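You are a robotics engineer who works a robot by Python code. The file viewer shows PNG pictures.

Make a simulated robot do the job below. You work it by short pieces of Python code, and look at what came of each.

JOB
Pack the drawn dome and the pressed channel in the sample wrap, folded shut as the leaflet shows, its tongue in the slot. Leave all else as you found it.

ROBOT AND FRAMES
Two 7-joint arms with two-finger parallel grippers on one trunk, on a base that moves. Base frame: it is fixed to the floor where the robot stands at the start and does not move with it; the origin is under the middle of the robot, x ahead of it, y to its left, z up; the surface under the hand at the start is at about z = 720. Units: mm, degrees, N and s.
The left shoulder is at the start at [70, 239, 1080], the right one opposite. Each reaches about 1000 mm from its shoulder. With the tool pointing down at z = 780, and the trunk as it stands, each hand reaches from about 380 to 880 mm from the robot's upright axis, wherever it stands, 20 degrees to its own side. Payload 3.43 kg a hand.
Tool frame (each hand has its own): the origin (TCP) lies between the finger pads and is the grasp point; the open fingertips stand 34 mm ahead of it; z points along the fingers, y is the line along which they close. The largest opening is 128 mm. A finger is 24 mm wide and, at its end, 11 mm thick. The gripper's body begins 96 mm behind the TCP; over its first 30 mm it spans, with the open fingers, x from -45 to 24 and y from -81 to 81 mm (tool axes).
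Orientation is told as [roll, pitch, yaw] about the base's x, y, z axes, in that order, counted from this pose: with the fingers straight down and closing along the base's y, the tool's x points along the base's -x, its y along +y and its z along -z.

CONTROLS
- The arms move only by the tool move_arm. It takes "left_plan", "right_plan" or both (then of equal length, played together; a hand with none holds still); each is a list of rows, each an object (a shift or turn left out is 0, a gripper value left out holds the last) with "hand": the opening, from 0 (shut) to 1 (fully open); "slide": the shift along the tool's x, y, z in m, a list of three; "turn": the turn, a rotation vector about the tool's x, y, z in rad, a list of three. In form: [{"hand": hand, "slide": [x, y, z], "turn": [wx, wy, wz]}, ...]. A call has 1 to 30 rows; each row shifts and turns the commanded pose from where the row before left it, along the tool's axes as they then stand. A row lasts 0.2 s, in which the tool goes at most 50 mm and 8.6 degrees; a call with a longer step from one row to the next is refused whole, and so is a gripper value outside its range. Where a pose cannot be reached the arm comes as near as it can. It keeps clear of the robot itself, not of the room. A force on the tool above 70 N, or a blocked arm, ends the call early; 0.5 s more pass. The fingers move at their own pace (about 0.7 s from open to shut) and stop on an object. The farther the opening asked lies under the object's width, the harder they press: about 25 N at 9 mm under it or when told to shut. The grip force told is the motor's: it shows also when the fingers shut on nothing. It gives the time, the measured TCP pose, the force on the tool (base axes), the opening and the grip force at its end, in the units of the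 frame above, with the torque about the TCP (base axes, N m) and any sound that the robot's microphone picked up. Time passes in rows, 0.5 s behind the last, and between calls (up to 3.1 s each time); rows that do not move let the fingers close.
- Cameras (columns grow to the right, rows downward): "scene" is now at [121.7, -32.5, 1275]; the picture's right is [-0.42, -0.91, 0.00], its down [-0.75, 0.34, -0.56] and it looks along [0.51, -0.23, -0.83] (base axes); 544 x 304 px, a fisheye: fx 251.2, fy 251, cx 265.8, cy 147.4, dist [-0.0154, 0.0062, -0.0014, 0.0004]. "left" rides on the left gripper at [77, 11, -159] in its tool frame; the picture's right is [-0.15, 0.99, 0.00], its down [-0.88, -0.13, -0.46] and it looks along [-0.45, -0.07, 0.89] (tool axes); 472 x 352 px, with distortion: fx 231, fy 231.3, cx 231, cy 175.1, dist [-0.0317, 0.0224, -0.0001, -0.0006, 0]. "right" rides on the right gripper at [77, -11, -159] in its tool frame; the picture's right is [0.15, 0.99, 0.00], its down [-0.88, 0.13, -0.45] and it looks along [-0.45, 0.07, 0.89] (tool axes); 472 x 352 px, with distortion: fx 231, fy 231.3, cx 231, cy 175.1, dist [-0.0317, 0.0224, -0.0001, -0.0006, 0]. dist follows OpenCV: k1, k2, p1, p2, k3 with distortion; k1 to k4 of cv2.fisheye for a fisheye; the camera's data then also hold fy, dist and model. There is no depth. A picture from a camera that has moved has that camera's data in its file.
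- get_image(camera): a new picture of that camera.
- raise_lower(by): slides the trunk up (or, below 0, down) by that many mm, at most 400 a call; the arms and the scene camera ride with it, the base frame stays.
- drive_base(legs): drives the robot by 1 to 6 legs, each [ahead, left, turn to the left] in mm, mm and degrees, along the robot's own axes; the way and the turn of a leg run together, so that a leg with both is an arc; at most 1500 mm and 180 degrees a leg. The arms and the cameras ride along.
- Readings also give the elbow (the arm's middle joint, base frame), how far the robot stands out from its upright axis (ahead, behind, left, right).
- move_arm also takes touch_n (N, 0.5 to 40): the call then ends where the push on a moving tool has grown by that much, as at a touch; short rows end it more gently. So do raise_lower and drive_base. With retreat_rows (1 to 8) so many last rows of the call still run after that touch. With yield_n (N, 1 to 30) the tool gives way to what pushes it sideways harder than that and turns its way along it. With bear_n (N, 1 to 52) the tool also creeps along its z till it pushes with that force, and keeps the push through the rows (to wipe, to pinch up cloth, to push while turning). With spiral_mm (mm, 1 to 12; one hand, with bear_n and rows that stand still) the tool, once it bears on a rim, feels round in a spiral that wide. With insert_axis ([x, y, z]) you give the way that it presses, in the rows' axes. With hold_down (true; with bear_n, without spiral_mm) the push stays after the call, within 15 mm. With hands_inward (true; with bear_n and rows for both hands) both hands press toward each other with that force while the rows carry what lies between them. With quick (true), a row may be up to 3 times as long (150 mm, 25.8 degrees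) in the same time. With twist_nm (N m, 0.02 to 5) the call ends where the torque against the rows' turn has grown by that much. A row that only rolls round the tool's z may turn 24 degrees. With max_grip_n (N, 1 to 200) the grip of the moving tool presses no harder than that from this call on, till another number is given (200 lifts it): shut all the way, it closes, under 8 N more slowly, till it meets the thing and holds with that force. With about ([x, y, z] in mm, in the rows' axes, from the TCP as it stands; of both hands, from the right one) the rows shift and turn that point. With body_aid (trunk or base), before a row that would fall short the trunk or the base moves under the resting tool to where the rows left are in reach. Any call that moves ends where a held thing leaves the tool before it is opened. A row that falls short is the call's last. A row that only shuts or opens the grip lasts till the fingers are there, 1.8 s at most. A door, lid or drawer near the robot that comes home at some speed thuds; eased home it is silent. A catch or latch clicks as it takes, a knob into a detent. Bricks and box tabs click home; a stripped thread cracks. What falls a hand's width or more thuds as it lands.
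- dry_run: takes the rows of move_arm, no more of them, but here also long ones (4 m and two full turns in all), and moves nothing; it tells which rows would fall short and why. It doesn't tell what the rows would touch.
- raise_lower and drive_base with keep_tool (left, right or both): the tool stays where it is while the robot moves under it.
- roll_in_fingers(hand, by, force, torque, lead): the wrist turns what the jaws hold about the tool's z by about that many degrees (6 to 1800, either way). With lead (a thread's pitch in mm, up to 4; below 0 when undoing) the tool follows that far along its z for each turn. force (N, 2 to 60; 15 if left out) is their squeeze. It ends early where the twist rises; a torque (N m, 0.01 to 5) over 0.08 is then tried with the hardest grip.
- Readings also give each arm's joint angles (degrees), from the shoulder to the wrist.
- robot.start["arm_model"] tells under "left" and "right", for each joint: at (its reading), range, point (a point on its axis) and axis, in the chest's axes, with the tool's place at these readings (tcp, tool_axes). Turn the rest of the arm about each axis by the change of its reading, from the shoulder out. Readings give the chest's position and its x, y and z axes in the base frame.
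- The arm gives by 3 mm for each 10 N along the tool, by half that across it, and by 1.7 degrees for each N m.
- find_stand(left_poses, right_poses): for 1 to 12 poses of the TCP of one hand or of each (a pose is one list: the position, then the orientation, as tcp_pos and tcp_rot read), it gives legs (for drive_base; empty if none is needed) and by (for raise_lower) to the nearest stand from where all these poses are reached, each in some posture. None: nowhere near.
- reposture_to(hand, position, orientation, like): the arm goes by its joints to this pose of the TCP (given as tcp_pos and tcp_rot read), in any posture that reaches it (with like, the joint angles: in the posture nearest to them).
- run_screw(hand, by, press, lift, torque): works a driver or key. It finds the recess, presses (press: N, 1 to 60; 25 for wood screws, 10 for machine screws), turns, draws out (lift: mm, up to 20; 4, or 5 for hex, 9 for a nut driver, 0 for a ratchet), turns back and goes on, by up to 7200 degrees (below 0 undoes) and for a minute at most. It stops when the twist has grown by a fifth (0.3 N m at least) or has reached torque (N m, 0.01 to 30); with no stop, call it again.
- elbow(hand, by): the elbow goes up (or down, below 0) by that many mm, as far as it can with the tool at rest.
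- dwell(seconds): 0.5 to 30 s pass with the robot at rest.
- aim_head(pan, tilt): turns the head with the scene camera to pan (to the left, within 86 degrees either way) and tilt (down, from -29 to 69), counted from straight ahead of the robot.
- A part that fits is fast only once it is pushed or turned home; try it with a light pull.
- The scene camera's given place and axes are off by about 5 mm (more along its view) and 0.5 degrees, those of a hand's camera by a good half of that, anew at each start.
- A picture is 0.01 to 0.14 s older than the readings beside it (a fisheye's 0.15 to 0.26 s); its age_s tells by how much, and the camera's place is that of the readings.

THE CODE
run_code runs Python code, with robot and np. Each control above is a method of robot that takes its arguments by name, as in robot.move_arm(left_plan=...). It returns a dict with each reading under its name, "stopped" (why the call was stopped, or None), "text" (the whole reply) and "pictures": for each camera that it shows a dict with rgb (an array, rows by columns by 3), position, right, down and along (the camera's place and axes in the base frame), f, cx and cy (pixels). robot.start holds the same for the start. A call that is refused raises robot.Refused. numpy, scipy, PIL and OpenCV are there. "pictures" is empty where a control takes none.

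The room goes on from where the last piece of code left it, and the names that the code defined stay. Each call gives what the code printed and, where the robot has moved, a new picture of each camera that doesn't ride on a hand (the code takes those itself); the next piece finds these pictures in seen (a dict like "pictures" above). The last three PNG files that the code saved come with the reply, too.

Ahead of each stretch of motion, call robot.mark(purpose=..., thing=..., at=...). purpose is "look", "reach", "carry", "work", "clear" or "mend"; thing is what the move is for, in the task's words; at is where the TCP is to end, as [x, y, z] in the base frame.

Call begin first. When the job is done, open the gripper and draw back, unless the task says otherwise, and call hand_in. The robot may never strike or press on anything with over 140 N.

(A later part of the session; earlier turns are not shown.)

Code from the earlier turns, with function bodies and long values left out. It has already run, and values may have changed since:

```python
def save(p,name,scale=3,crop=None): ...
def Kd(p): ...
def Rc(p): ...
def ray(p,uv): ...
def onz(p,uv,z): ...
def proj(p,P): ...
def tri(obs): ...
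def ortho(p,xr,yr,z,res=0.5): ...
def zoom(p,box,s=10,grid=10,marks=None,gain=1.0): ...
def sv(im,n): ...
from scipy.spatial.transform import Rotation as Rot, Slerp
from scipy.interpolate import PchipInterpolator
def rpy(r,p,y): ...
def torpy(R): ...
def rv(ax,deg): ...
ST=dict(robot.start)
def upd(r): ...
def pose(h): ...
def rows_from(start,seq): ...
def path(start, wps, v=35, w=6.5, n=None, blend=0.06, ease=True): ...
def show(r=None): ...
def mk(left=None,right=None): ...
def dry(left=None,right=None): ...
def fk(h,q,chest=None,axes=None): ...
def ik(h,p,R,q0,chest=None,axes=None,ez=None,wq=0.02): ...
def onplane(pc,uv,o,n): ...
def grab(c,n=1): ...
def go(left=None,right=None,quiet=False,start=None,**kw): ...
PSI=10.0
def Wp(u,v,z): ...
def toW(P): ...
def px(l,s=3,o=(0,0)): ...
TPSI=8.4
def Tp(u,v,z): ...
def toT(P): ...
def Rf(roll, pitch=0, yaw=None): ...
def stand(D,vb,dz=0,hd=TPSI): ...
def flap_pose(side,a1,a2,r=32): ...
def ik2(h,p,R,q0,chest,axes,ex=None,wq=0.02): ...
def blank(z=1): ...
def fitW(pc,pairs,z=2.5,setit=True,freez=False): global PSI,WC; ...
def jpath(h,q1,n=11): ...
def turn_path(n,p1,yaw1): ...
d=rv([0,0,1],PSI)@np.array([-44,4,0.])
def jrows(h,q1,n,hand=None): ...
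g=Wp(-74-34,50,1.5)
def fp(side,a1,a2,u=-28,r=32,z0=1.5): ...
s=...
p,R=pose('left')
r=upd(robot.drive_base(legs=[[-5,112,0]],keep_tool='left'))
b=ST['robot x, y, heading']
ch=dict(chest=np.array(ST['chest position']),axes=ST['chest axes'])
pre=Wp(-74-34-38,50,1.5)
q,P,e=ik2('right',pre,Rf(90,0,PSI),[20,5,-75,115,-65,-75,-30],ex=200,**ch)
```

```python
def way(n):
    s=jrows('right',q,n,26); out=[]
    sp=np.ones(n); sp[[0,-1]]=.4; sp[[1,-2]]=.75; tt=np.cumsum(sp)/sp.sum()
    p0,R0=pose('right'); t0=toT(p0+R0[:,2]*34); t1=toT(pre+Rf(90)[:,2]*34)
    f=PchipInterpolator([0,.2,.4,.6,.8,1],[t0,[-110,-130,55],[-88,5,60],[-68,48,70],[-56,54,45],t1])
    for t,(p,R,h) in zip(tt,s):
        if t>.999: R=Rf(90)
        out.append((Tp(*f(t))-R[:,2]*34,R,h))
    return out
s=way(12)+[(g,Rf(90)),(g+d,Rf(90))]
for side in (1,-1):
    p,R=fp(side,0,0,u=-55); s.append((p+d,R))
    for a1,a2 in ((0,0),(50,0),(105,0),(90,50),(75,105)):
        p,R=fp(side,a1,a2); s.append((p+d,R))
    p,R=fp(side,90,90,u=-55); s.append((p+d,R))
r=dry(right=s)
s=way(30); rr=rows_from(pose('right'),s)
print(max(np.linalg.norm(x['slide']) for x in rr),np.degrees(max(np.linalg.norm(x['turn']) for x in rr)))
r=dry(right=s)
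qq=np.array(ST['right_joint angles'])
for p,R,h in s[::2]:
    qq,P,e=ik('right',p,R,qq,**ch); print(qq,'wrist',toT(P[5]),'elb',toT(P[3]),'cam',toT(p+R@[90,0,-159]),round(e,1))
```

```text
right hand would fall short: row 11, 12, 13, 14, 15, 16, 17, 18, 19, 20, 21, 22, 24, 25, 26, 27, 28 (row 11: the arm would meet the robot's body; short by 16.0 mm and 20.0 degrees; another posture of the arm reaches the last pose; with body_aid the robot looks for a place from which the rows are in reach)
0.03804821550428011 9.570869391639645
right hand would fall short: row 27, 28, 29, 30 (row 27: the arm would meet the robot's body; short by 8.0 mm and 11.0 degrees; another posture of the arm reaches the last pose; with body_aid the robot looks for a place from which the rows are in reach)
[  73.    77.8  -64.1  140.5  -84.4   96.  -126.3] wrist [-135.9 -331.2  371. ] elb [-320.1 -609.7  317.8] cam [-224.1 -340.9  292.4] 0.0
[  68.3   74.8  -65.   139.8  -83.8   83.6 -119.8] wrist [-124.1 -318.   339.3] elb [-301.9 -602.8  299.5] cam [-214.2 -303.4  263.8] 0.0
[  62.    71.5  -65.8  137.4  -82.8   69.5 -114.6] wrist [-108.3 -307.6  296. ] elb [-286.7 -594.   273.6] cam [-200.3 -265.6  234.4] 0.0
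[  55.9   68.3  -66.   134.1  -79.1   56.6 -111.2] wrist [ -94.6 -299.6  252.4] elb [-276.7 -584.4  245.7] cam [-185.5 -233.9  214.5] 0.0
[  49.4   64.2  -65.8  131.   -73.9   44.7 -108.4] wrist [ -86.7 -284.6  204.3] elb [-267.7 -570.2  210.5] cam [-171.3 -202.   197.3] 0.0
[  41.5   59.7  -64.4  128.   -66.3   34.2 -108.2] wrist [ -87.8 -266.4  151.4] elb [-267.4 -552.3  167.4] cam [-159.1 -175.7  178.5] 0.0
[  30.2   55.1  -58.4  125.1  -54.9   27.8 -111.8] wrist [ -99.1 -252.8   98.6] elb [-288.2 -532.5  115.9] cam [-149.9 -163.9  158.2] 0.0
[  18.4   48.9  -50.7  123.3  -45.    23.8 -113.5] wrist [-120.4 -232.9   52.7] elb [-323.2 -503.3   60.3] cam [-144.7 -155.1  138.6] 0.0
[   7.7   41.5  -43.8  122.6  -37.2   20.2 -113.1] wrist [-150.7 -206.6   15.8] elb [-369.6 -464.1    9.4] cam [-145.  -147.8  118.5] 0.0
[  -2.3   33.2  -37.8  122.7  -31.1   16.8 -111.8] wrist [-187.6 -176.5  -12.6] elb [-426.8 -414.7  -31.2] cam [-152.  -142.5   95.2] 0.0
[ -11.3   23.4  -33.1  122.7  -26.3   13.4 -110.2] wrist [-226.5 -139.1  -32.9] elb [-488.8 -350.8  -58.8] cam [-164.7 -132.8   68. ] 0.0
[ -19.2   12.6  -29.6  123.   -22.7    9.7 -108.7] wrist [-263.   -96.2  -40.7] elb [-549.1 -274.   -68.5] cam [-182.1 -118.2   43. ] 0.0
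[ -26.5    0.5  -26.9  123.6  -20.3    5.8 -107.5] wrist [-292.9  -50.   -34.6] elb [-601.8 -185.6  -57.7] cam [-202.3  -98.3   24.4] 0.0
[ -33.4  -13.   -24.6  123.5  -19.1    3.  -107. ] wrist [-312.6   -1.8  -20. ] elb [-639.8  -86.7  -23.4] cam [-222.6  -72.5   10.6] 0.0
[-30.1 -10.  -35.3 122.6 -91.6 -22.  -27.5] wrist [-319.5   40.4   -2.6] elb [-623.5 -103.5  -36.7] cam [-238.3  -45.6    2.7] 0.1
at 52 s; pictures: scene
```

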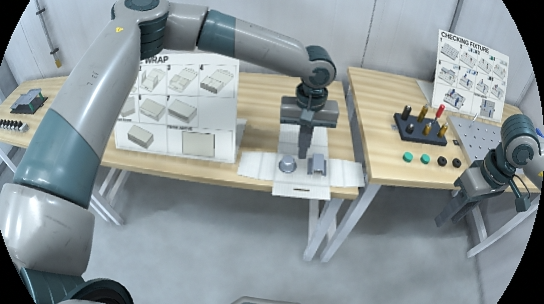

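```python
for tipz,vv,yw in ((12,45,0),(12,40,12)):
    Rt=Rf(90,0,PSI+yw); pre=Wp(-114,vv,tipz)-Rt[:,2]*34
    q,P,e=ik2('right',pre,Rt,[20,5,-75,115,-65,-75,-30],ex=215,**ch); print(q,e)
    s=jrows('right',q,26,26); rr=rows_from(pose('right'),s)
    print(max(np.linalg.norm(x['slide']) for x in rr),np.degrees(max(np.linalg.norm(x['turn']) for x in rr)))
    t=[(g,Rf(90))]+[(lambda x:(x[0]+d,x[1]))(fp(1,a,b)) for a,b in ((0,0),(100,0),(90,90))]
    r=dry(right=s+t)
jpath('right',q)
```

```text
[  24.5   16.   -95.   124.2  -68.8 -100.4  -15. ] 3.00653430969469
0.046589228769805945 11.161222262081665
every row is in reach
[ 21.6  25.2 -91.  129.6 -66.7 -83.3 -13.1] 1.7861239983922594
0.042499348523850455 10.916693746392768
every row is in reach
0.0 tip [-137.4 -333.7  108.4] cam [-228.6 -348.   300.3] wrist [-140.8 -333.1  378.4] elbow [-324.5 -611.1  321.6]
0.1 tip [-127.5 -224.6   77.6] cam [-213.  -286.5  262.5] wrist [-121.3 -308.8  334.1] elbow [-291.1 -598.7  296.1]
0.2 tip [-128.5 -121.    71.1] cam [-203.3 -224.4  241.5] wrist [-110.2 -281.8  287.2] elbow [-263.  -582.6  265. ]
0.3 tip [-130.3  -32.2   84.9] cam [-193.2 -170.2  234.4] wrist [-108.1 -252.4  239.4] elbow [-241.  -563.1  229.5]
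0.4 tip [-124.9   35.8  110.1] cam [-178.4 -129.7  232.9] wrist [-115.  -221.1  192.4] elbow [-226.  -540.5  190.8]
0.5 tip [-108.7   80.6  135.4] cam [-159.  -104.9  227.1] wrist [-130.7 -188.3  147.8] elbow [-218.4 -514.8  150.1]
0.6 tip [-83.4 102.7 149.6] cam [-139.7  -94.1  208.2] wrist [-154.7 -154.3  107.3] elbow [-218.4 -486.3  108.9]
0.7 tip [-55.6 105.4 144.6] cam [-129.   -92.6  172.5] wrist [-186.1 -119.6   72.3] elbow [-225.9 -455.4   68.5]
0.8 tip [-34.6  93.2 117.4] cam [-135.3  -94.4  122.2] wrist [-223.9  -84.8   44.1] elbow [-240.8 -422.2   30.4]
0.9 tip [-30.1  71.   70.6] cam [-164.7  -93.9   65.2] wrist [-266.7  -50.2   23.8] elbow [-262.4 -387.1   -4.3]
1.0 tip [-49.8  43.7  12. ] cam [-218.  -87.   12.] wrist [-313.1  -16.4   12. ] elbow [-289.9 -350.5  -34.2]
at 52 s; pictures: scene
```

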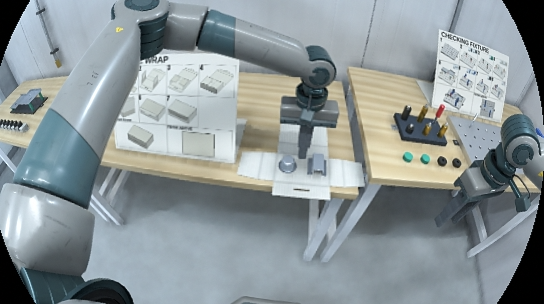

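```python
def resample(start,seq,n,v=50,w=8.6):
    P=[start]+list(seq)
    ds=[max(np.linalg.norm(b[0]-a[0])/v,np.degrees(Rot.from_matrix(a[1].T@b[1]).magnitude())/w) for a,b in zip(P[:-1],P[1:])]
    c=np.cumsum(ds); sp=np.ones(n); sp[[0,-1]]=.45; sp[[1,-2]]=.8; tt=np.cumsum(sp)/sp.sum()*c[-1]
    return [seq[int(np.argmin(abs(c-t)))] for t in tt]
s=resample(pose('right'),jrows('right',q,1200,30),30); rr=rows_from(pose('right'),s)
mx=np.degrees(max(np.linalg.norm(x['turn']) for x in rr)); print(mx,max(np.linalg.norm(x['slide']) for x in rr))
r=dry(right=s)
if mx<8.58 and 'every row' in r['text']:
    go(right=s)
    R5=grab('right',3); sv(zoom(R5,(0,0,472,260),3,grid=20,marks=blank(2)),'a.png')
    L8=grab('left',3); sv(zoom(L8,(0,0,472,260),3,grid=20,marks=blank(3)),'b.png')
```

```text
8.814860758466596 0.04285840449474384
every row is in reach
at 52 s; pictures: scene
```

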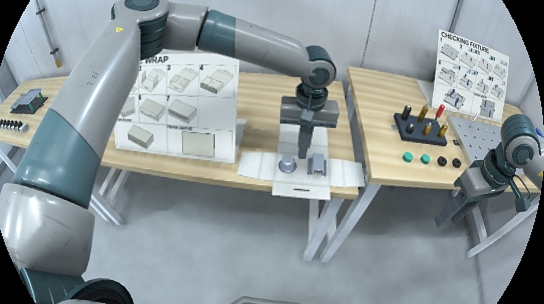

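```python
def resample(start,seq,n,v=50,w=8.6,e=(.45,.8)):
    P=[start]+list(seq)
    ds=[max(np.linalg.norm(b[0]-a[0])/v,np.degrees(Rot.from_matrix(a[1].T@b[1]).magnitude())/w) for a,b in zip(P[:-1],P[1:])]
    c=np.cumsum(ds); sp=np.ones(n); sp[[0,-1]]=e[0]; sp[[1,-2]]=e[1]; tt=np.cumsum(sp)/sp.sum()*c[-1]
    return [seq[int(np.argmin(abs(c-t)))] for t in tt]
s=resample(pose('right'),jrows('right',q,3000,30),30,e=(.6,1)); rr=rows_from(pose('right'),s)
mx=np.degrees(max(np.linalg.norm(x['turn']) for x in rr)); print(mx,max(np.linalg.norm(x['slide']) for x in rr))
r=dry(right=s)
if mx<8.58 and 'every row' in r['text']:
    go(right=s)
    R5=grab('right',3); sv(zoom(R5,(0,0,472,260),3,grid=20,marks=blank(2)),'a.png')
    L8=grab('left',3); sv(zoom(L8,(0,0,472,260),3,grid=20,marks=blank(3)),'b.png')
```

```text
8.501548394438824 0.043804508473122575
every row is in reach
right meas-summed cmd [-0.1  1.3 -0.7] [ 0.1  0.1 -0.1]
t 59.5 stopped: None | chest [-289.8, -410.9, 1058.0] base [-292.4, -415.7, 8.2]
left [286.4, -354.3, 799.2] [-0.2, -0.3, 10.3] F [-0.5, 0.1, 0.6] T [0.02, 0.01, -0.03] w 0.0 g 18.7 
    q [104.9, 9.0, -114.2, 94.3, 103.7, -67.6, 81.5] elbow [151.6, -65.8, 1157.9]
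right [127.3, -353.4, 731.3] [-89.9, -0.1, 111.2] F [0.7, 1.3, -0.2] T [0.0, 0.03, 0.02] w 30.5 g 0.0 
    q [-14.9, 12.4, -50.2, 129.9, -68.5, -41.6, -32.4] elbow [-263.8, -720.0, 641.6]
    ["right joints allow a turn about the tool's z of: [90.0, -170.0]"]
at 60 s; pictures: scene, a.png, b.png
```

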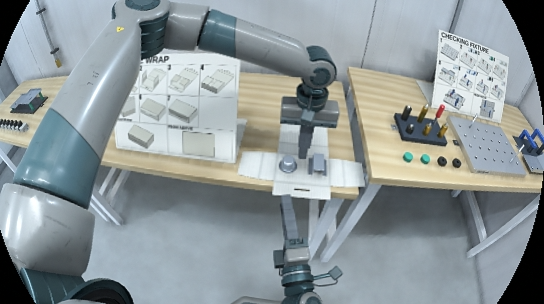

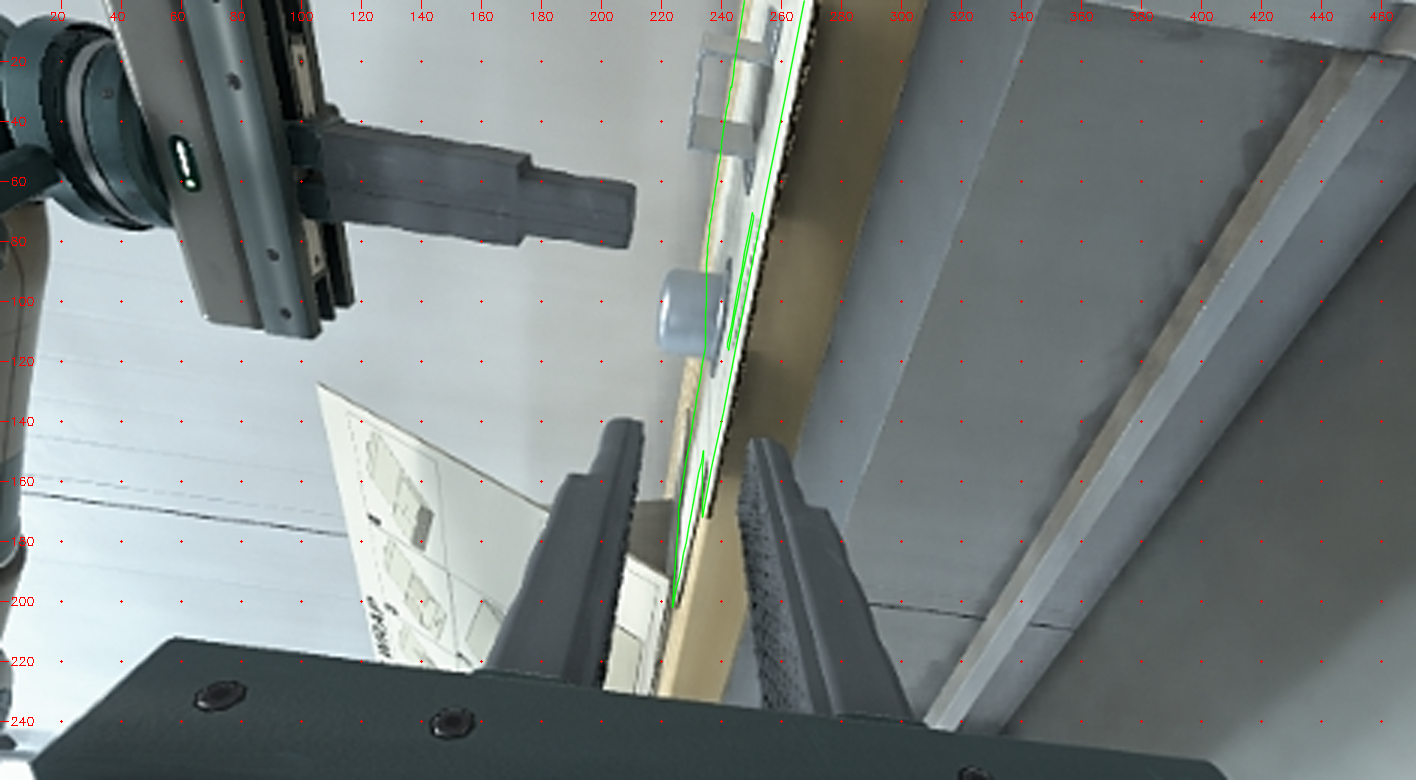

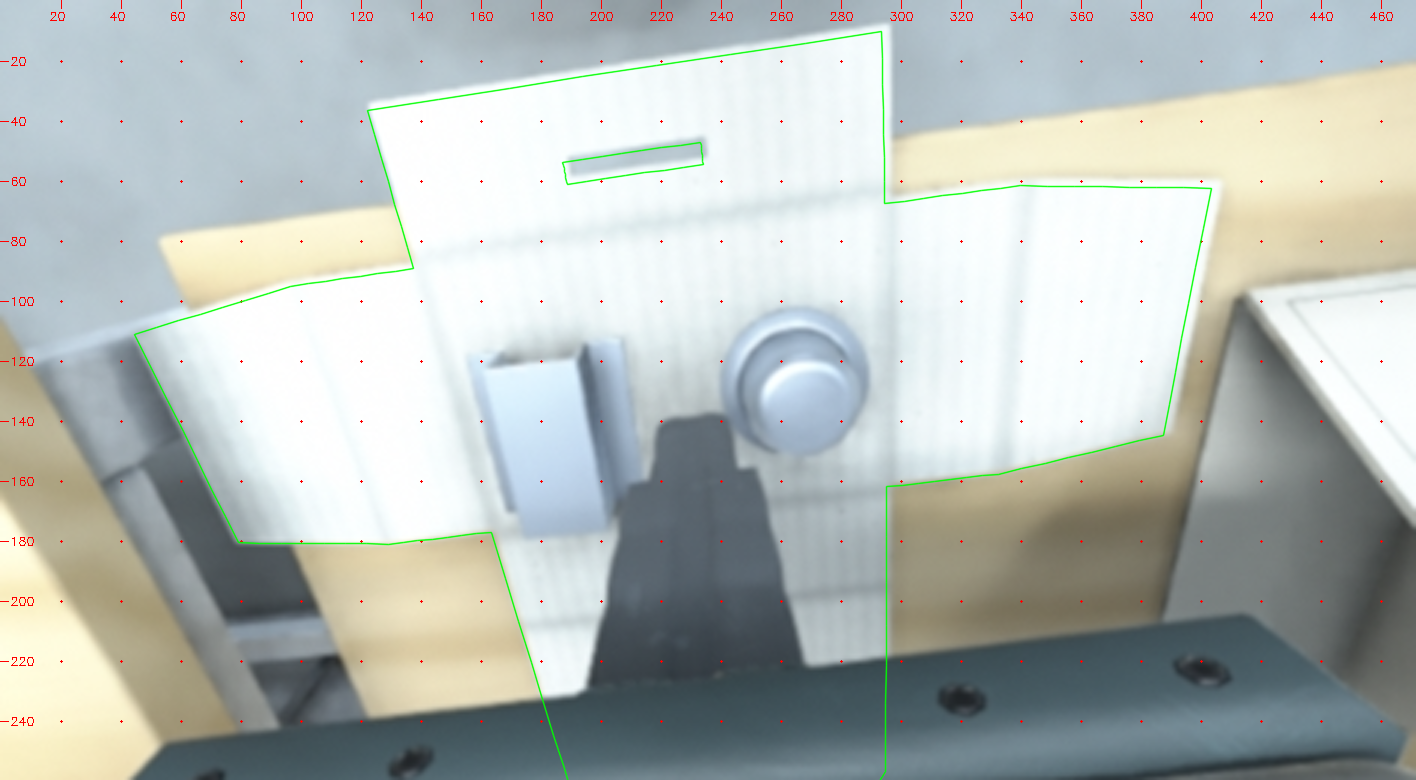

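```python
WC=Wp(-1,1,0)
Rt=Rf(90,0,PSI+12); g=Wp(-76,48,1.2)-Rt[:,2]*34; d=rv([0,0,1],PSI)@np.array([-45,3,0.])
s1=path(pose('right'),[(g-rv([0,0,1],PSI)@[22,0,0],Rt,20),(g,Rt,20)],v=12)
s=list(s1)+[(g+d,Rt)]
for side in (1,-1):
    p,R=fp(side,0,0,u=-72); s.append((p+d,R))
    for a1,a2 in ((0,0),(50,0),(105,0),(90,50),(75,105)):
        p,R=fp(side,a1,a2); s.append((p+d,R))
    p,R=fp(side,90,90,u=-58); s.append((p+d,R))
r=dry(right=s)
r=dry(right=s1+[(g+d/2,Rt),(g+d,Rt)])
if 'every row' in r['text']:
    go(right=s1+[s1[-1]]); print(toW(pose('right')[0]+pose('right')[1][:,2]*34))
    R6=grab('right',3); sv(zoom(R6,(160,80,320,220),7,marks=blank(1)),'a.png')
```

```text
every row is in reach
every row is in reach
right meas-summed cmd [ 0.7 -0.6 -0.1] [ 0.3 -0.2 -0. ]
t 61.2 stopped: None | chest [-289.6, -410.9, 1058.0] base [-292.4, -415.7, 8.2]
left [286.3, -354.4, 799.2] [-0.2, -0.4, 10.2] F [-0.3, 0.9, -0.2] T [0.0, -0.01, -0.02] w 0.0 g 18.9 
    q [105.0, 9.0, -114.2, 94.4, 103.7, -67.6, 81.6] elbow [151.6, -65.8, 1157.9]
right [161.7, -342.0, 721.9] [-90.4, -0.1, 111.2] F [-0.3, -0.8, -1.0] T [-0.04, 0.03, -0.04] w 19.4 g 0.0 
    q [-10.4, 11.2, -48.9, 125.2, -66.5, -40.9, -30.9] elbow [-235.5, -703.8, 637.3]
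    ["right joints allow a turn about the tool's z of: [90.0, -180.0]"]
[-75.4  46.    2.1]
at 61 s; pictures: scene, a.png
```

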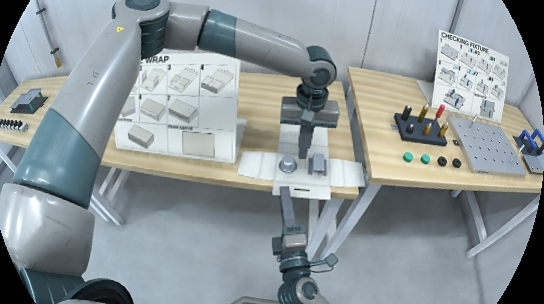

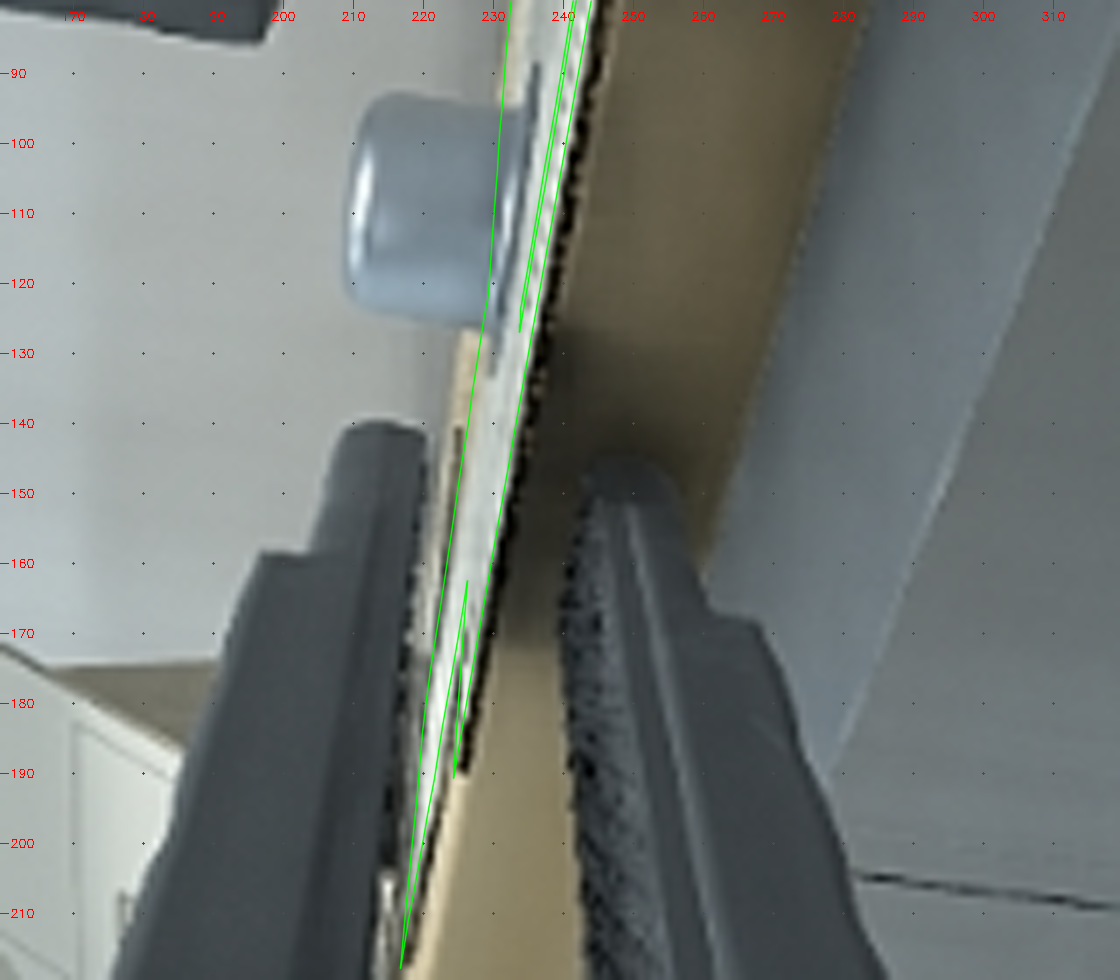

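```python
p,R=pose('right')
robot.mark(purpose='work',thing='sample wrap',at=list(map(float,p+d)))
go(right=[(p,R,0)],max_grip_n=8)
p,R=pose('right')
s=path((p,R),[(p+d,R)],v=10)
go(right=s+[s[-1]])
WC=WC+(pose('right')[0]-p)*[1,1,0]
L9=grab('left',3); sv(zoom(L9,(0,0,472,260),3,grid=20,marks=blank(3)),'a.png')
R7=grab('right',3); sv(zoom(R7,(0,0,472,260),3,grid=20),'b.png')
print(toW(ST['left_tcp_pos']))
```

```text
right meas-summed cmd [ 0.4 -0.7 -0.1] [ 0.2  0.2 -0.1]
t 63.7 stopped: None | chest [-289.6, -410.9, 1058.0] base [-292.4, -415.7, 8.2]
left [286.4, -354.4, 799.2] [-0.2, -0.4, 10.3] F [-0.8, 0.0, 0.2] T [-0.01, -0.04, -0.03] w 0.0 g 18.2 
    q [104.9, 9.0, -114.2, 94.4, 103.7, -67.6, 81.6] elbow [151.6, -65.8, 1157.9]
right [161.4, -342.1, 721.9] [-90.0, -0.1, 111.1] F [-0.2, -0.4, -0.2] T [-0.02, -0.01, 0.08] w 1.3 g 8.7 
    q [-10.3, 11.3, -48.9, 125.4, -65.9, -41.1, -31.4] elbow [-235.5, -705.7, 635.9]
    ["right joints allow a turn about the tool's z of: [90.0, -180.0]"]
right meas-summed cmd [ 1.2  0.7 -0.7] [ 0.2  0.2 -0.1]
t 65.4 stopped: None | chest [-289.9, -410.9, 1058.0] base [-292.4, -415.7, 8.2]
left [286.4, -354.4, 799.2] [-0.2, -0.4, 10.3] F [0.3, 0.2, -0.9] T [-0.03, -0.02, 0.02] w 0.0 g 18.4 
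    q [104.9, 9.0, -114.2, 94.3, 103.7, -67.6, 81.5] elbow [151.6, -65.8, 1157.9]
right [117.3, -345.0, 721.1] [-90.0, -0.1, 111.1] F [-0.3, -0.3, 0.1] T [-0.04, -0.03, 0.01] w 1.3 g 8.2 
    q [-16.3, 11.4, -50.7, 127.7, -72.9, -40.4, -29.2] elbow [-278.5, -713.0, 645.9]
    ["right joints allow a turn about the tool's z of: [90.0, -150.0]"]
[56.5  2.7 79.2]
at 65 s; pictures: scene, a.png, b.png
```

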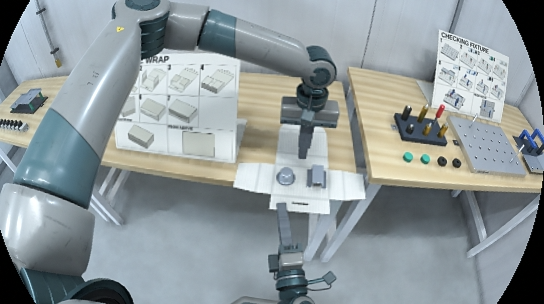

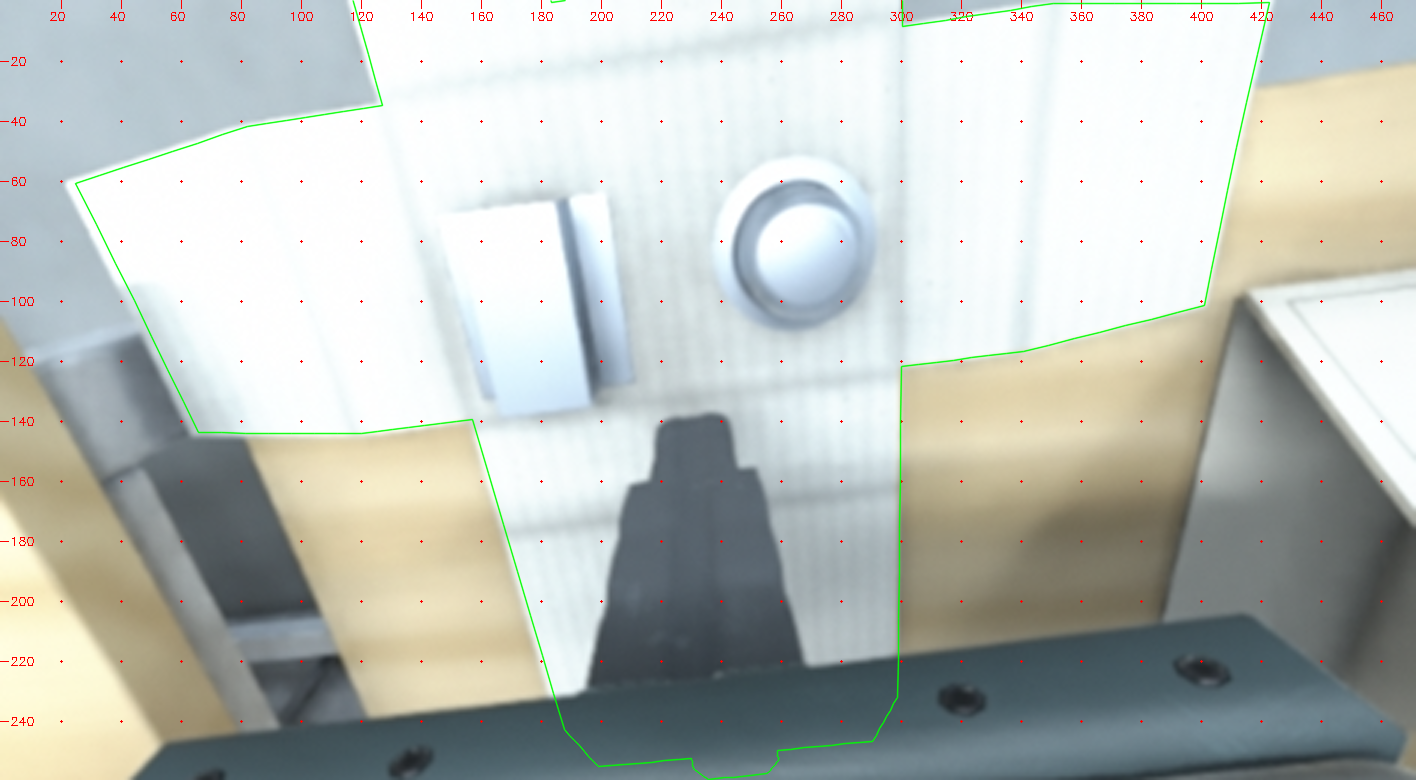

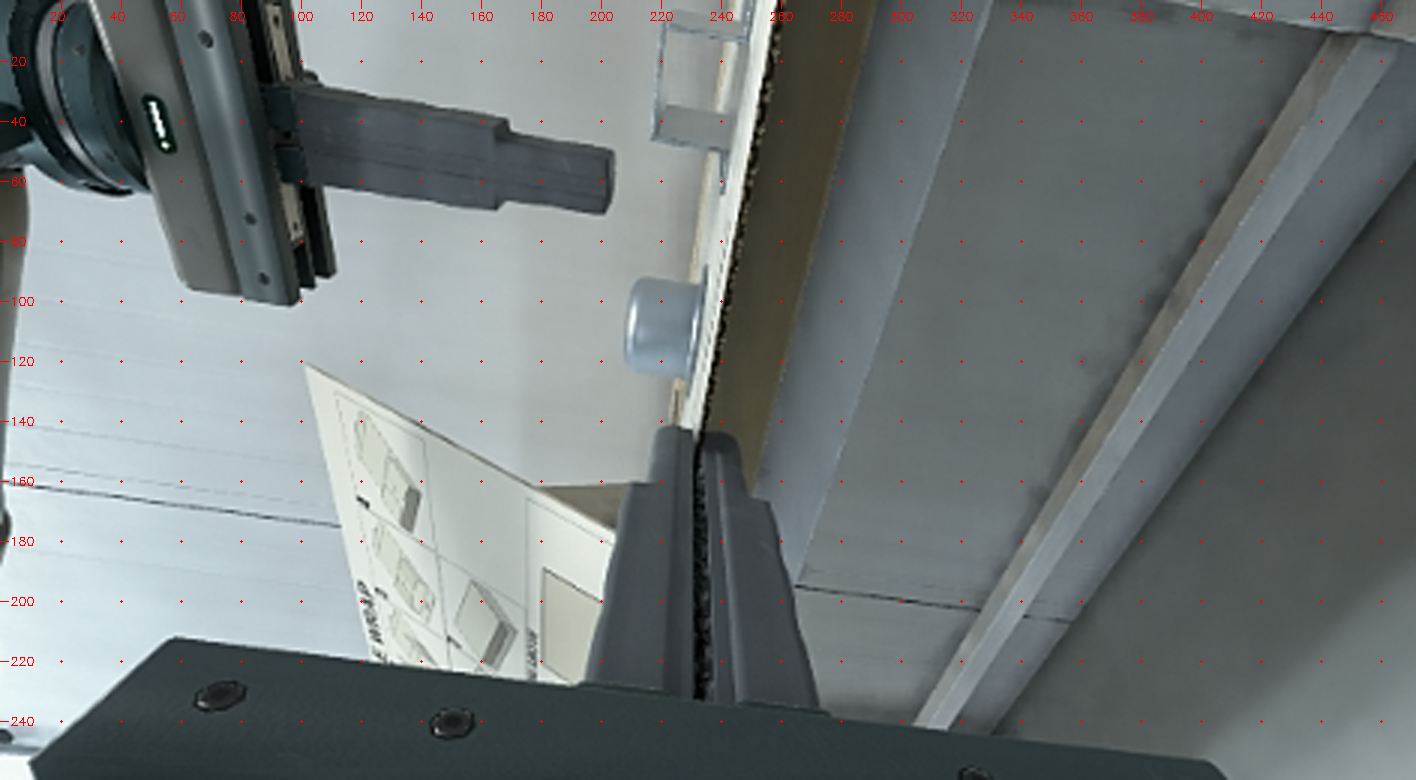

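```python
Rd=rpy(0,0,PSI)
robot.mark(purpose='work',thing='sample wrap (hold down)',at=list(map(float,Wp(55,0,35))))
s=path(pose('left'),[(Wp(55,0,42),Rd)],v=14)
go(left=s,quiet=True)
go(left=[(Wp(55,0,39),Rd)]*3,bear_n=10,hold_down=True)
print(toW(ST['left_tcp_pos']))
robot.mark(purpose='reach',thing='left side flap of the wrap',at=list(map(float,fp(1,0,0)[0])))
p,R=pose('right')
go(right=[(p,R,20)],quiet=True)
a=fp(1,0,0,u=-75,z0=1); b=fp(1,0,0,z0=1)
s=path(pose('right'),[(a[0],a[1],20),(b[0],b[1],20)],v=20,blend=0.1)
r=dry(right=s)
if 'every row' in r['text']:
    go(right=s+[s[-1]])
    def tip(h): p,R=pose(h); return toW(p+R[:,2]*34)
    print(tip('right'),tip('left'))
    L10=grab('left',3); sv(zoom(L10,(0,0,472,260),3,grid=20,marks=blank(3)),'a.png')
    R8=grab('right',3); sv(zoom(R8,(0,0,472,260),3,grid=20,marks=blank(1)),'b.png')
```

```text
left meas-summed cmd [0. 0. 0.] [0. 0. 0.]
t 67.6 stopped: None | chest [-289.9, -410.3, 1057.6] base [-292.4, -415.7, 8.2]
left [284.1, -357.2, 756.2] [-0.2, 0.2, 8.9] F [-1.5, 2.0, 13.6] T [0.11, 0.02, -0.02] w 0.0 g 18.6 
    q [100.8, 8.1, -115.5, 93.1, 100.5, -65.7, 80.9] elbow [157.2, -72.1, 1126.6]
right [117.0, -345.2, 721.5] [-90.0, -0.1, 111.1] F [2.2, -0.2, 0.5] T [-0.06, 0.01, 0.02] w 1.3 g 8.1 
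    q [-16.2, 11.5, -50.7, 127.7, -72.7, -40.4, -29.2] elbow [-274.1, -710.8, 647.6]
    ["left joints allow a turn about the tool's z of: [250.0, -110.0]"]
[53.7  0.3 36.2]
every row is in reach
right meas-summed cmd [ 0.2  1.2 -0.2] [-0.1 -0.1  0. ]
t 70.6 stopped: None | chest [-288.4, -410.3, 1057.6] base [-292.4, -415.7, 8.2]
left [284.1, -357.3, 756.2] [-0.1, 0.2, 8.9] F [-1.1, -0.1, 8.2] T [0.03, -0.05, 0.03] w 0.0 g 18.3 
    q [100.8, 8.0, -115.5, 93.1, 100.4, -65.8, 81.0] elbow [155.2, -74.1, 1124.6]
right [146.7, -228.0, 721.3] [-90.2, 0.3, 99.3] F [-0.3, 0.0, 0.6] T [-0.01, 0.0, -0.05] w 20.2 g 0.0 
    q [-5.4, -6.5, -59.6, 107.3, -85.6, -57.8, -23.9] elbow [-220.1, -568.1, 635.8]
    ["right joints allow a turn about the tool's z of: [30.0, -150.0]"]
[-27.3 149.8   1.4] [53.6  0.2  2.2]
at 71 s; pictures: scene, a.png, b.png
```

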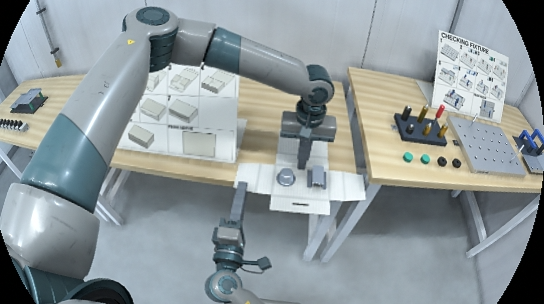

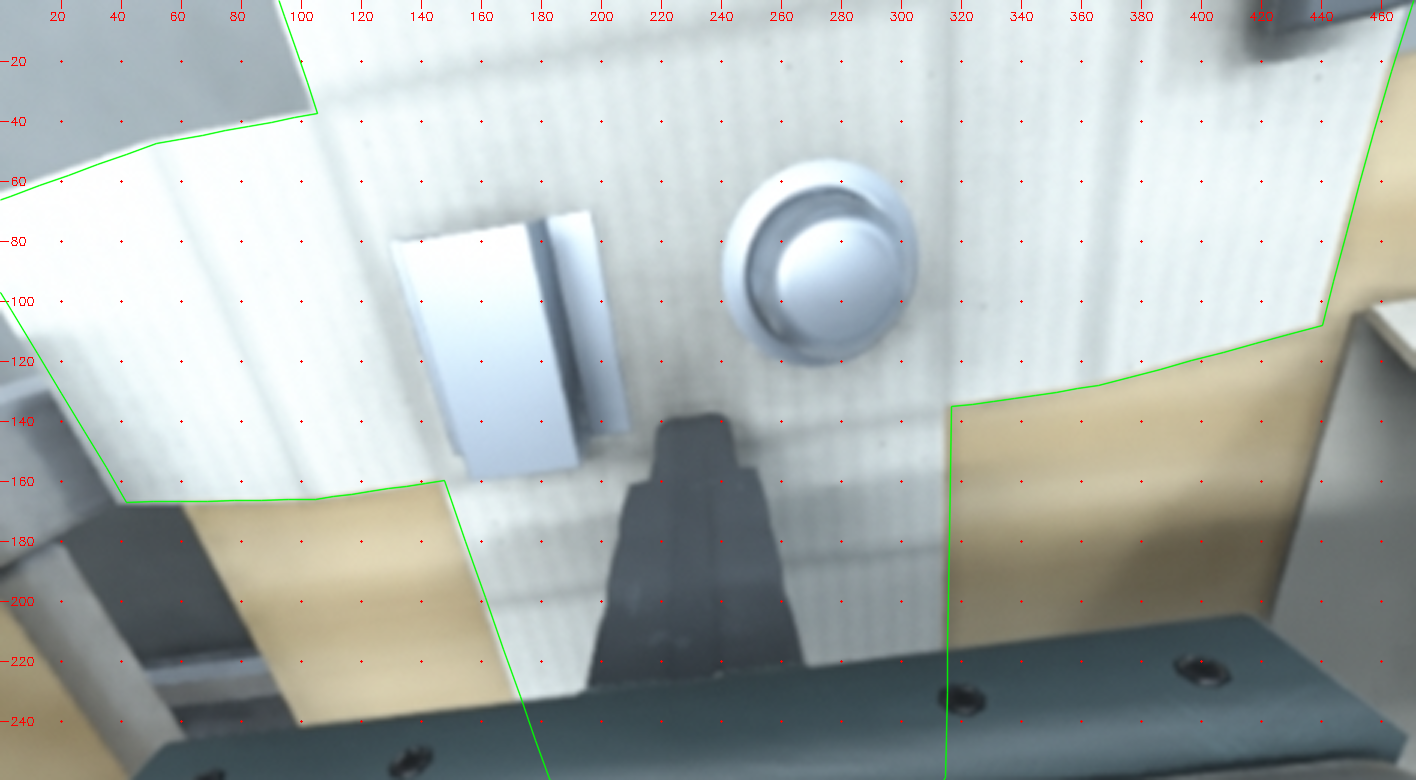

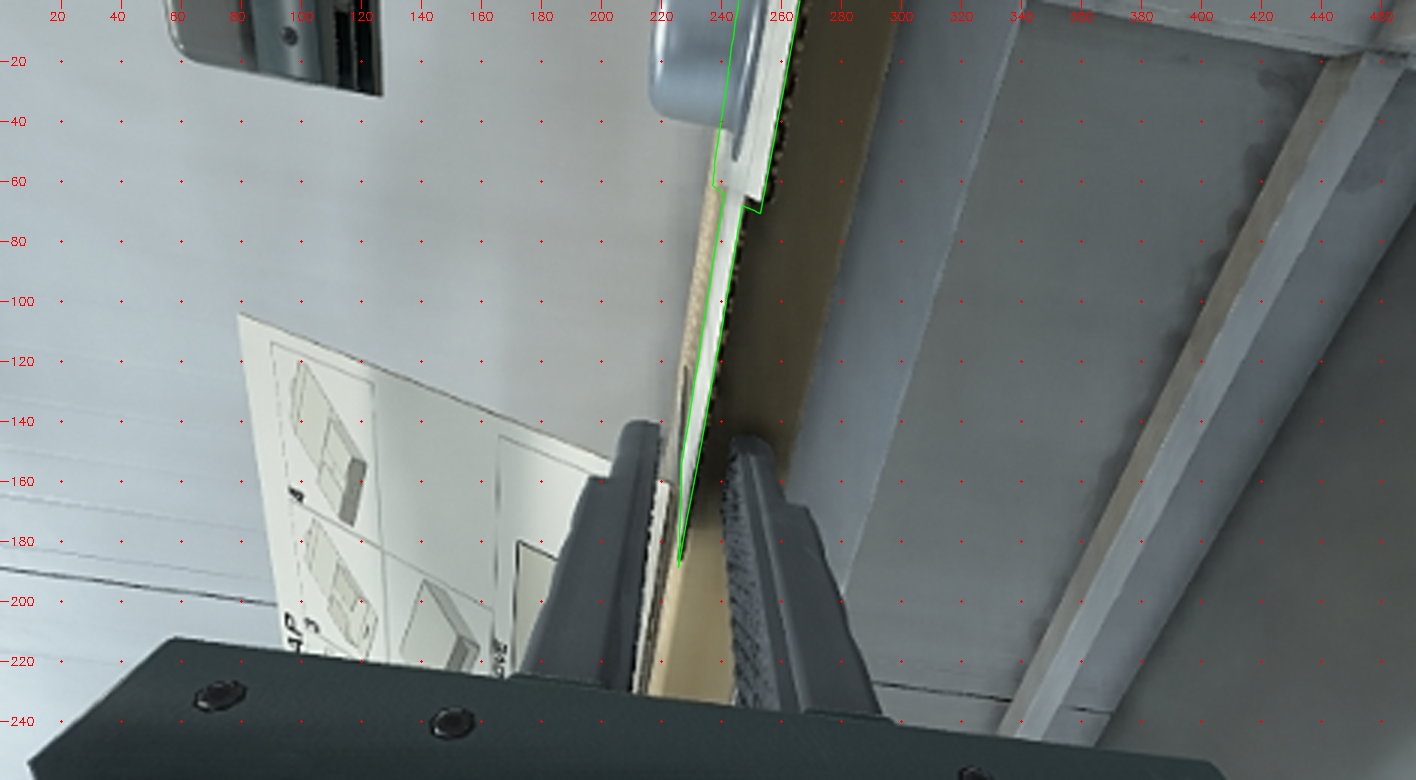

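```python
print(toW(onz(L10,px([(948,200),(1114,200),(368,300),(217,290)]),723)))
p,R=pose('right')
robot.mark(purpose='work',thing='left side wall of the wrap',at=list(map(float,fp(1,100,0)[0])))
go(right=[(p,R,0)],max_grip_n=8,quiet=True)
print(ST['right_grip_width'],ST['right_force'],ST['right_wrist_torque'])
G0=pose('right'); print(tip('right'))
def foldpose(G,side,a1,a2,zh=1.0,v1=75,v2=117):
    U=rv([0,0,1],PSI)@[1,0,0]; h1=Wp(0,side*v1,zh); h2=Wp(0,side*v2,zh)
    A=rv(U,side*a1) if a1 else np.eye(3); B=rv(U,side*a2) if a2 else np.eye(3)
    p=h2+B@(G[0]-h2); p=h1+A@(p-h1); return p,A@B@G[1]
def angpath(keys,n,e=(.45,.8)):
    K=np.array(keys,float); dd=np.diff(K,axis=0); c=np.r_[0,np.cumsum(np.maximum(abs(dd.sum(1)),abs(dd).max(1)))]
    sp=np.ones(n); sp[[0,-1]]=e[0]; sp[[1,-2]]=e[1]; tt=np.cumsum(sp)/sp.sum()*c[-1]
    return np.array([np.interp(tt,c,K[:,k]) for k in range(K.shape[1])]).T
s=[foldpose(G0,1,a,b) for a,b in angpath([(0,0),(100,0)],18)]
r=dry(right=s)
if 'every row' in r['text']:
    go(right=s)
    def sidewire(side,a1,a2,z=1):
        c,s_=np.cos(np.radians([a1,a1+a2])),np.sin(np.radians([a1,a1+a2]))
        A=(75,z);B=(75+42*c[0],z+42*s_[0]);C=(B[0]+58.5*c[1],B[1]+58.5*s_[1])
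        return [[Wp(u,side*v,zz) for u,(v,zz) in ((-48.5,A),(-48.5,B),(-40.5,C),(40.5,C),(48.5,B),(48.5,A),(48.5,B),(-48.5,B))]]
    L11=grab('left',3); sv(zoom(L11,(0,0,472,260),3,grid=20,marks=blank(3)+sidewire(1,100,0,3)),'a.png')
    R9=grab('right',3); sv(zoom(R9,(0,0,472,260),3,grid=20,marks=blank(1)+sidewire(1,100,0)),'b.png')
```

```text
[[  -6.    74.5    3. ]
 [   0.3  116.2    3. ]
 [  -5.   -79.1    3. ]
 [ -13.8 -118.3    3. ]]
1.2 [0.7, -0.8, -0.8] [-0.01, 0.0, 0.01]
[-27.2 149.5   1.2]
every row is in reach
right meas-summed cmd [ 0.8 -1.   0.9] [ 0.2 -0.2  0.1]
t 76.2 stopped: None | chest [-288.9, -410.5, 1058.2] base [-292.4, -415.7, 8.2]
left [284.0, -357.5, 756.2] [-0.1, 0.2, 9.0] F [-1.4, 0.7, 11.3] T [0.06, 0.02, 0.04] w 0.0 g 18.2 
    q [100.8, 8.0, -115.4, 93.1, 100.4, -65.9, 81.0] elbow [157.0, -74.0, 1123.8]
right [161.0, -317.0, 795.1] [93.0, -80.0, -83.8] F [1.7, 0.1, 3.7] T [0.03, 0.06, 0.07] w 1.3 g 10.3 
    q [-11.1, -4.0, -50.6, 127.8, -72.3, -50.8, 55.8] elbow [-256.3, -593.1, 637.8]
    ["right joints allow a turn about the tool's z of: [30.0, -250.0]"]
at 76 s; pictures: scene, a.png, b.png
```

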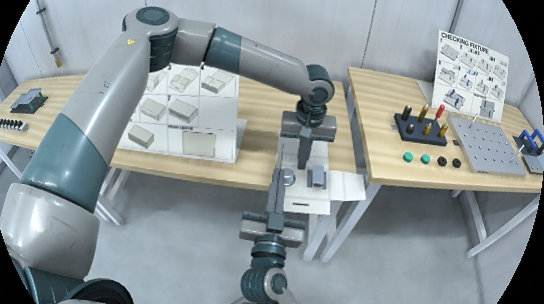

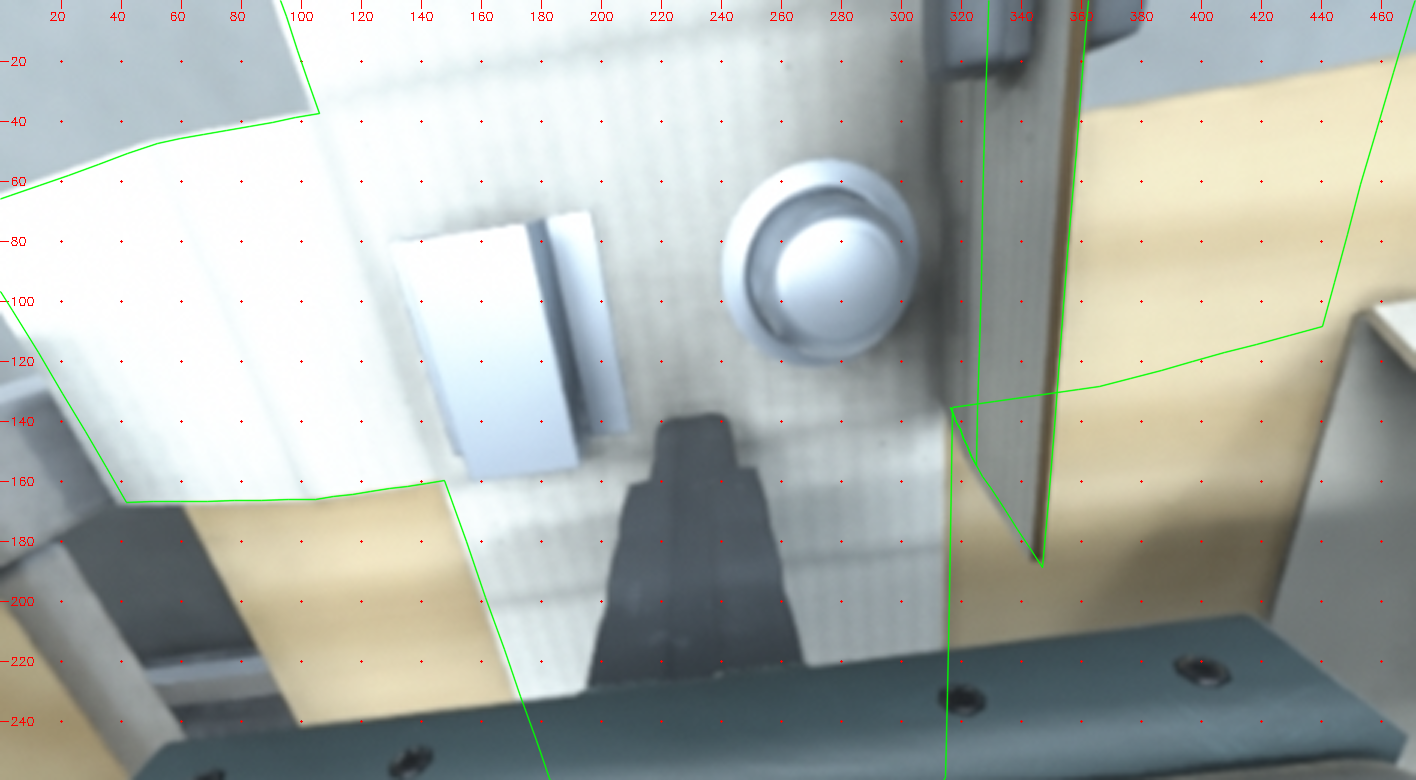

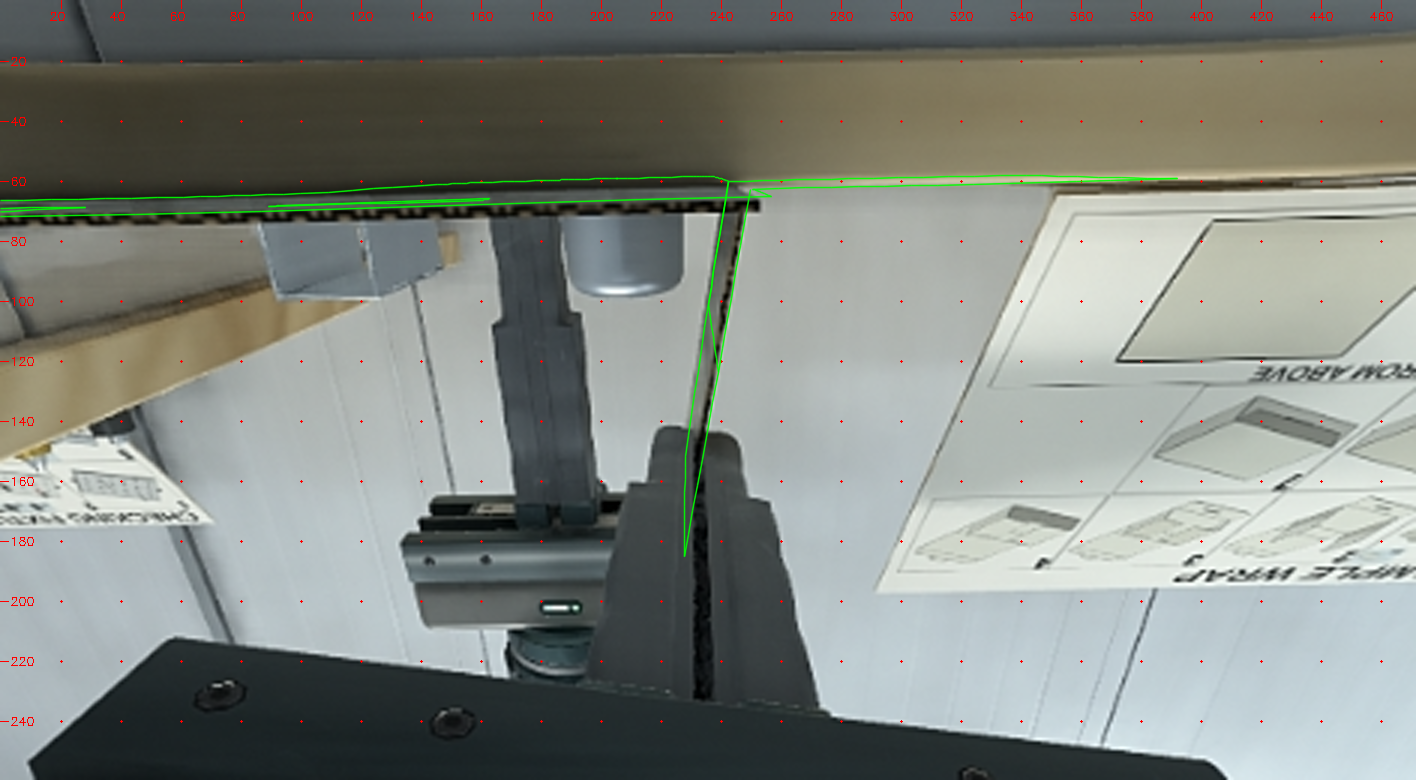

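```python
robot.mark(purpose='work',thing='left top flap of the wrap',at=list(map(float,foldpose(G0,1,90,90)[0])))
s=[foldpose(G0,1,a,b,zh=1.5) for a,b in angpath([(100,0),(106,30),(96,70),(86,104)],18)]
r=dry(right=s)
if 'every row' in r['text']:
    go(right=s)
    R10=grab('right',2); sv(zoom(R10,(100,0,372,220),4,grid=20,marks=sidewire(1,86,104)),'a.png')
    p,R=foldpose(G0,1,88,92,zh=1.5)
    s=path(pose('right'),[(p,R,30)],n=3)
    go(right=s+[s[-1]])
    L11=grab('left',3); sv(zoom(L11,(0,0,472,260),3,grid=20,marks=blank(3)+sidewire(1,90,90,3)),'c.png')
    R11=grab('right',3); sv(zoom(R11,(100,0,372,220),4,grid=20,marks=sidewire(1,90,90)),'b.png')
```

```text
every row is in reach
right meas-summed cmd [ 0.  -0.9 -0.1] [-0.1 -0.1  0.1]
t 80.4 stopped: None | chest [-288.9, -410.6, 1058.2] base [-292.4, -415.7, 8.2]
left [283.4, -357.4, 756.4] [0.1, 0.1, 9.0] F [-1.3, 1.2, 9.4] T [0.03, 0.0, 0.01] w 0.0 g 18.6 
    q [100.8, 8.0, -115.4, 93.1, 100.3, -66.0, 81.2] elbow [157.0, -74.0, 1123.8]
right [162.5, -330.4, 757.1] [89.8, 9.3, -81.0] F [0.2, -0.6, 0.0] T [-0.01, -0.04, -0.06] w 1.3 g 10.3 
    q [-17.0, -5.1, -44.2, 124.8, -75.1, -41.5, 149.8] elbow [-297.6, -589.6, 646.1]
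    ["right joints allow a turn about the tool's z of: [0.0, -350.0]"]
right meas-summed cmd [-0.7 -0.8 -0.5] [-0.   0.   0.1]
t 81.6 stopped: None | chest [-288.9, -410.8, 1058.5] base [-292.4, -415.7, 8.2]
left [283.5, -357.3, 756.4] [0.0, 0.2, 8.9] F [-2.1, -0.4, 8.5] T [-0.03, 0.03, 0.05] w 0.0 g 17.9 
    q [100.7, 8.1, -115.4, 93.1, 100.4, -65.9, 81.0] elbow [159.5, -72.1, 1124.4]
right [162.9, -332.2, 763.4] [89.9, -0.3, -81.0] F [0.6, -0.9, -0.2] T [0.0, 0.01, 0.04] w 30.6 g 0.0 
    q [-15.5, -3.8, -45.5, 125.7, -74.1, -43.8, 139.9] elbow [-283.8, -600.7, 638.7]
    ["right joints allow a turn about the tool's z of: [10.0, -340.0]"]
at 82 s; pictures: scene, a.png, c.png, b.png
```

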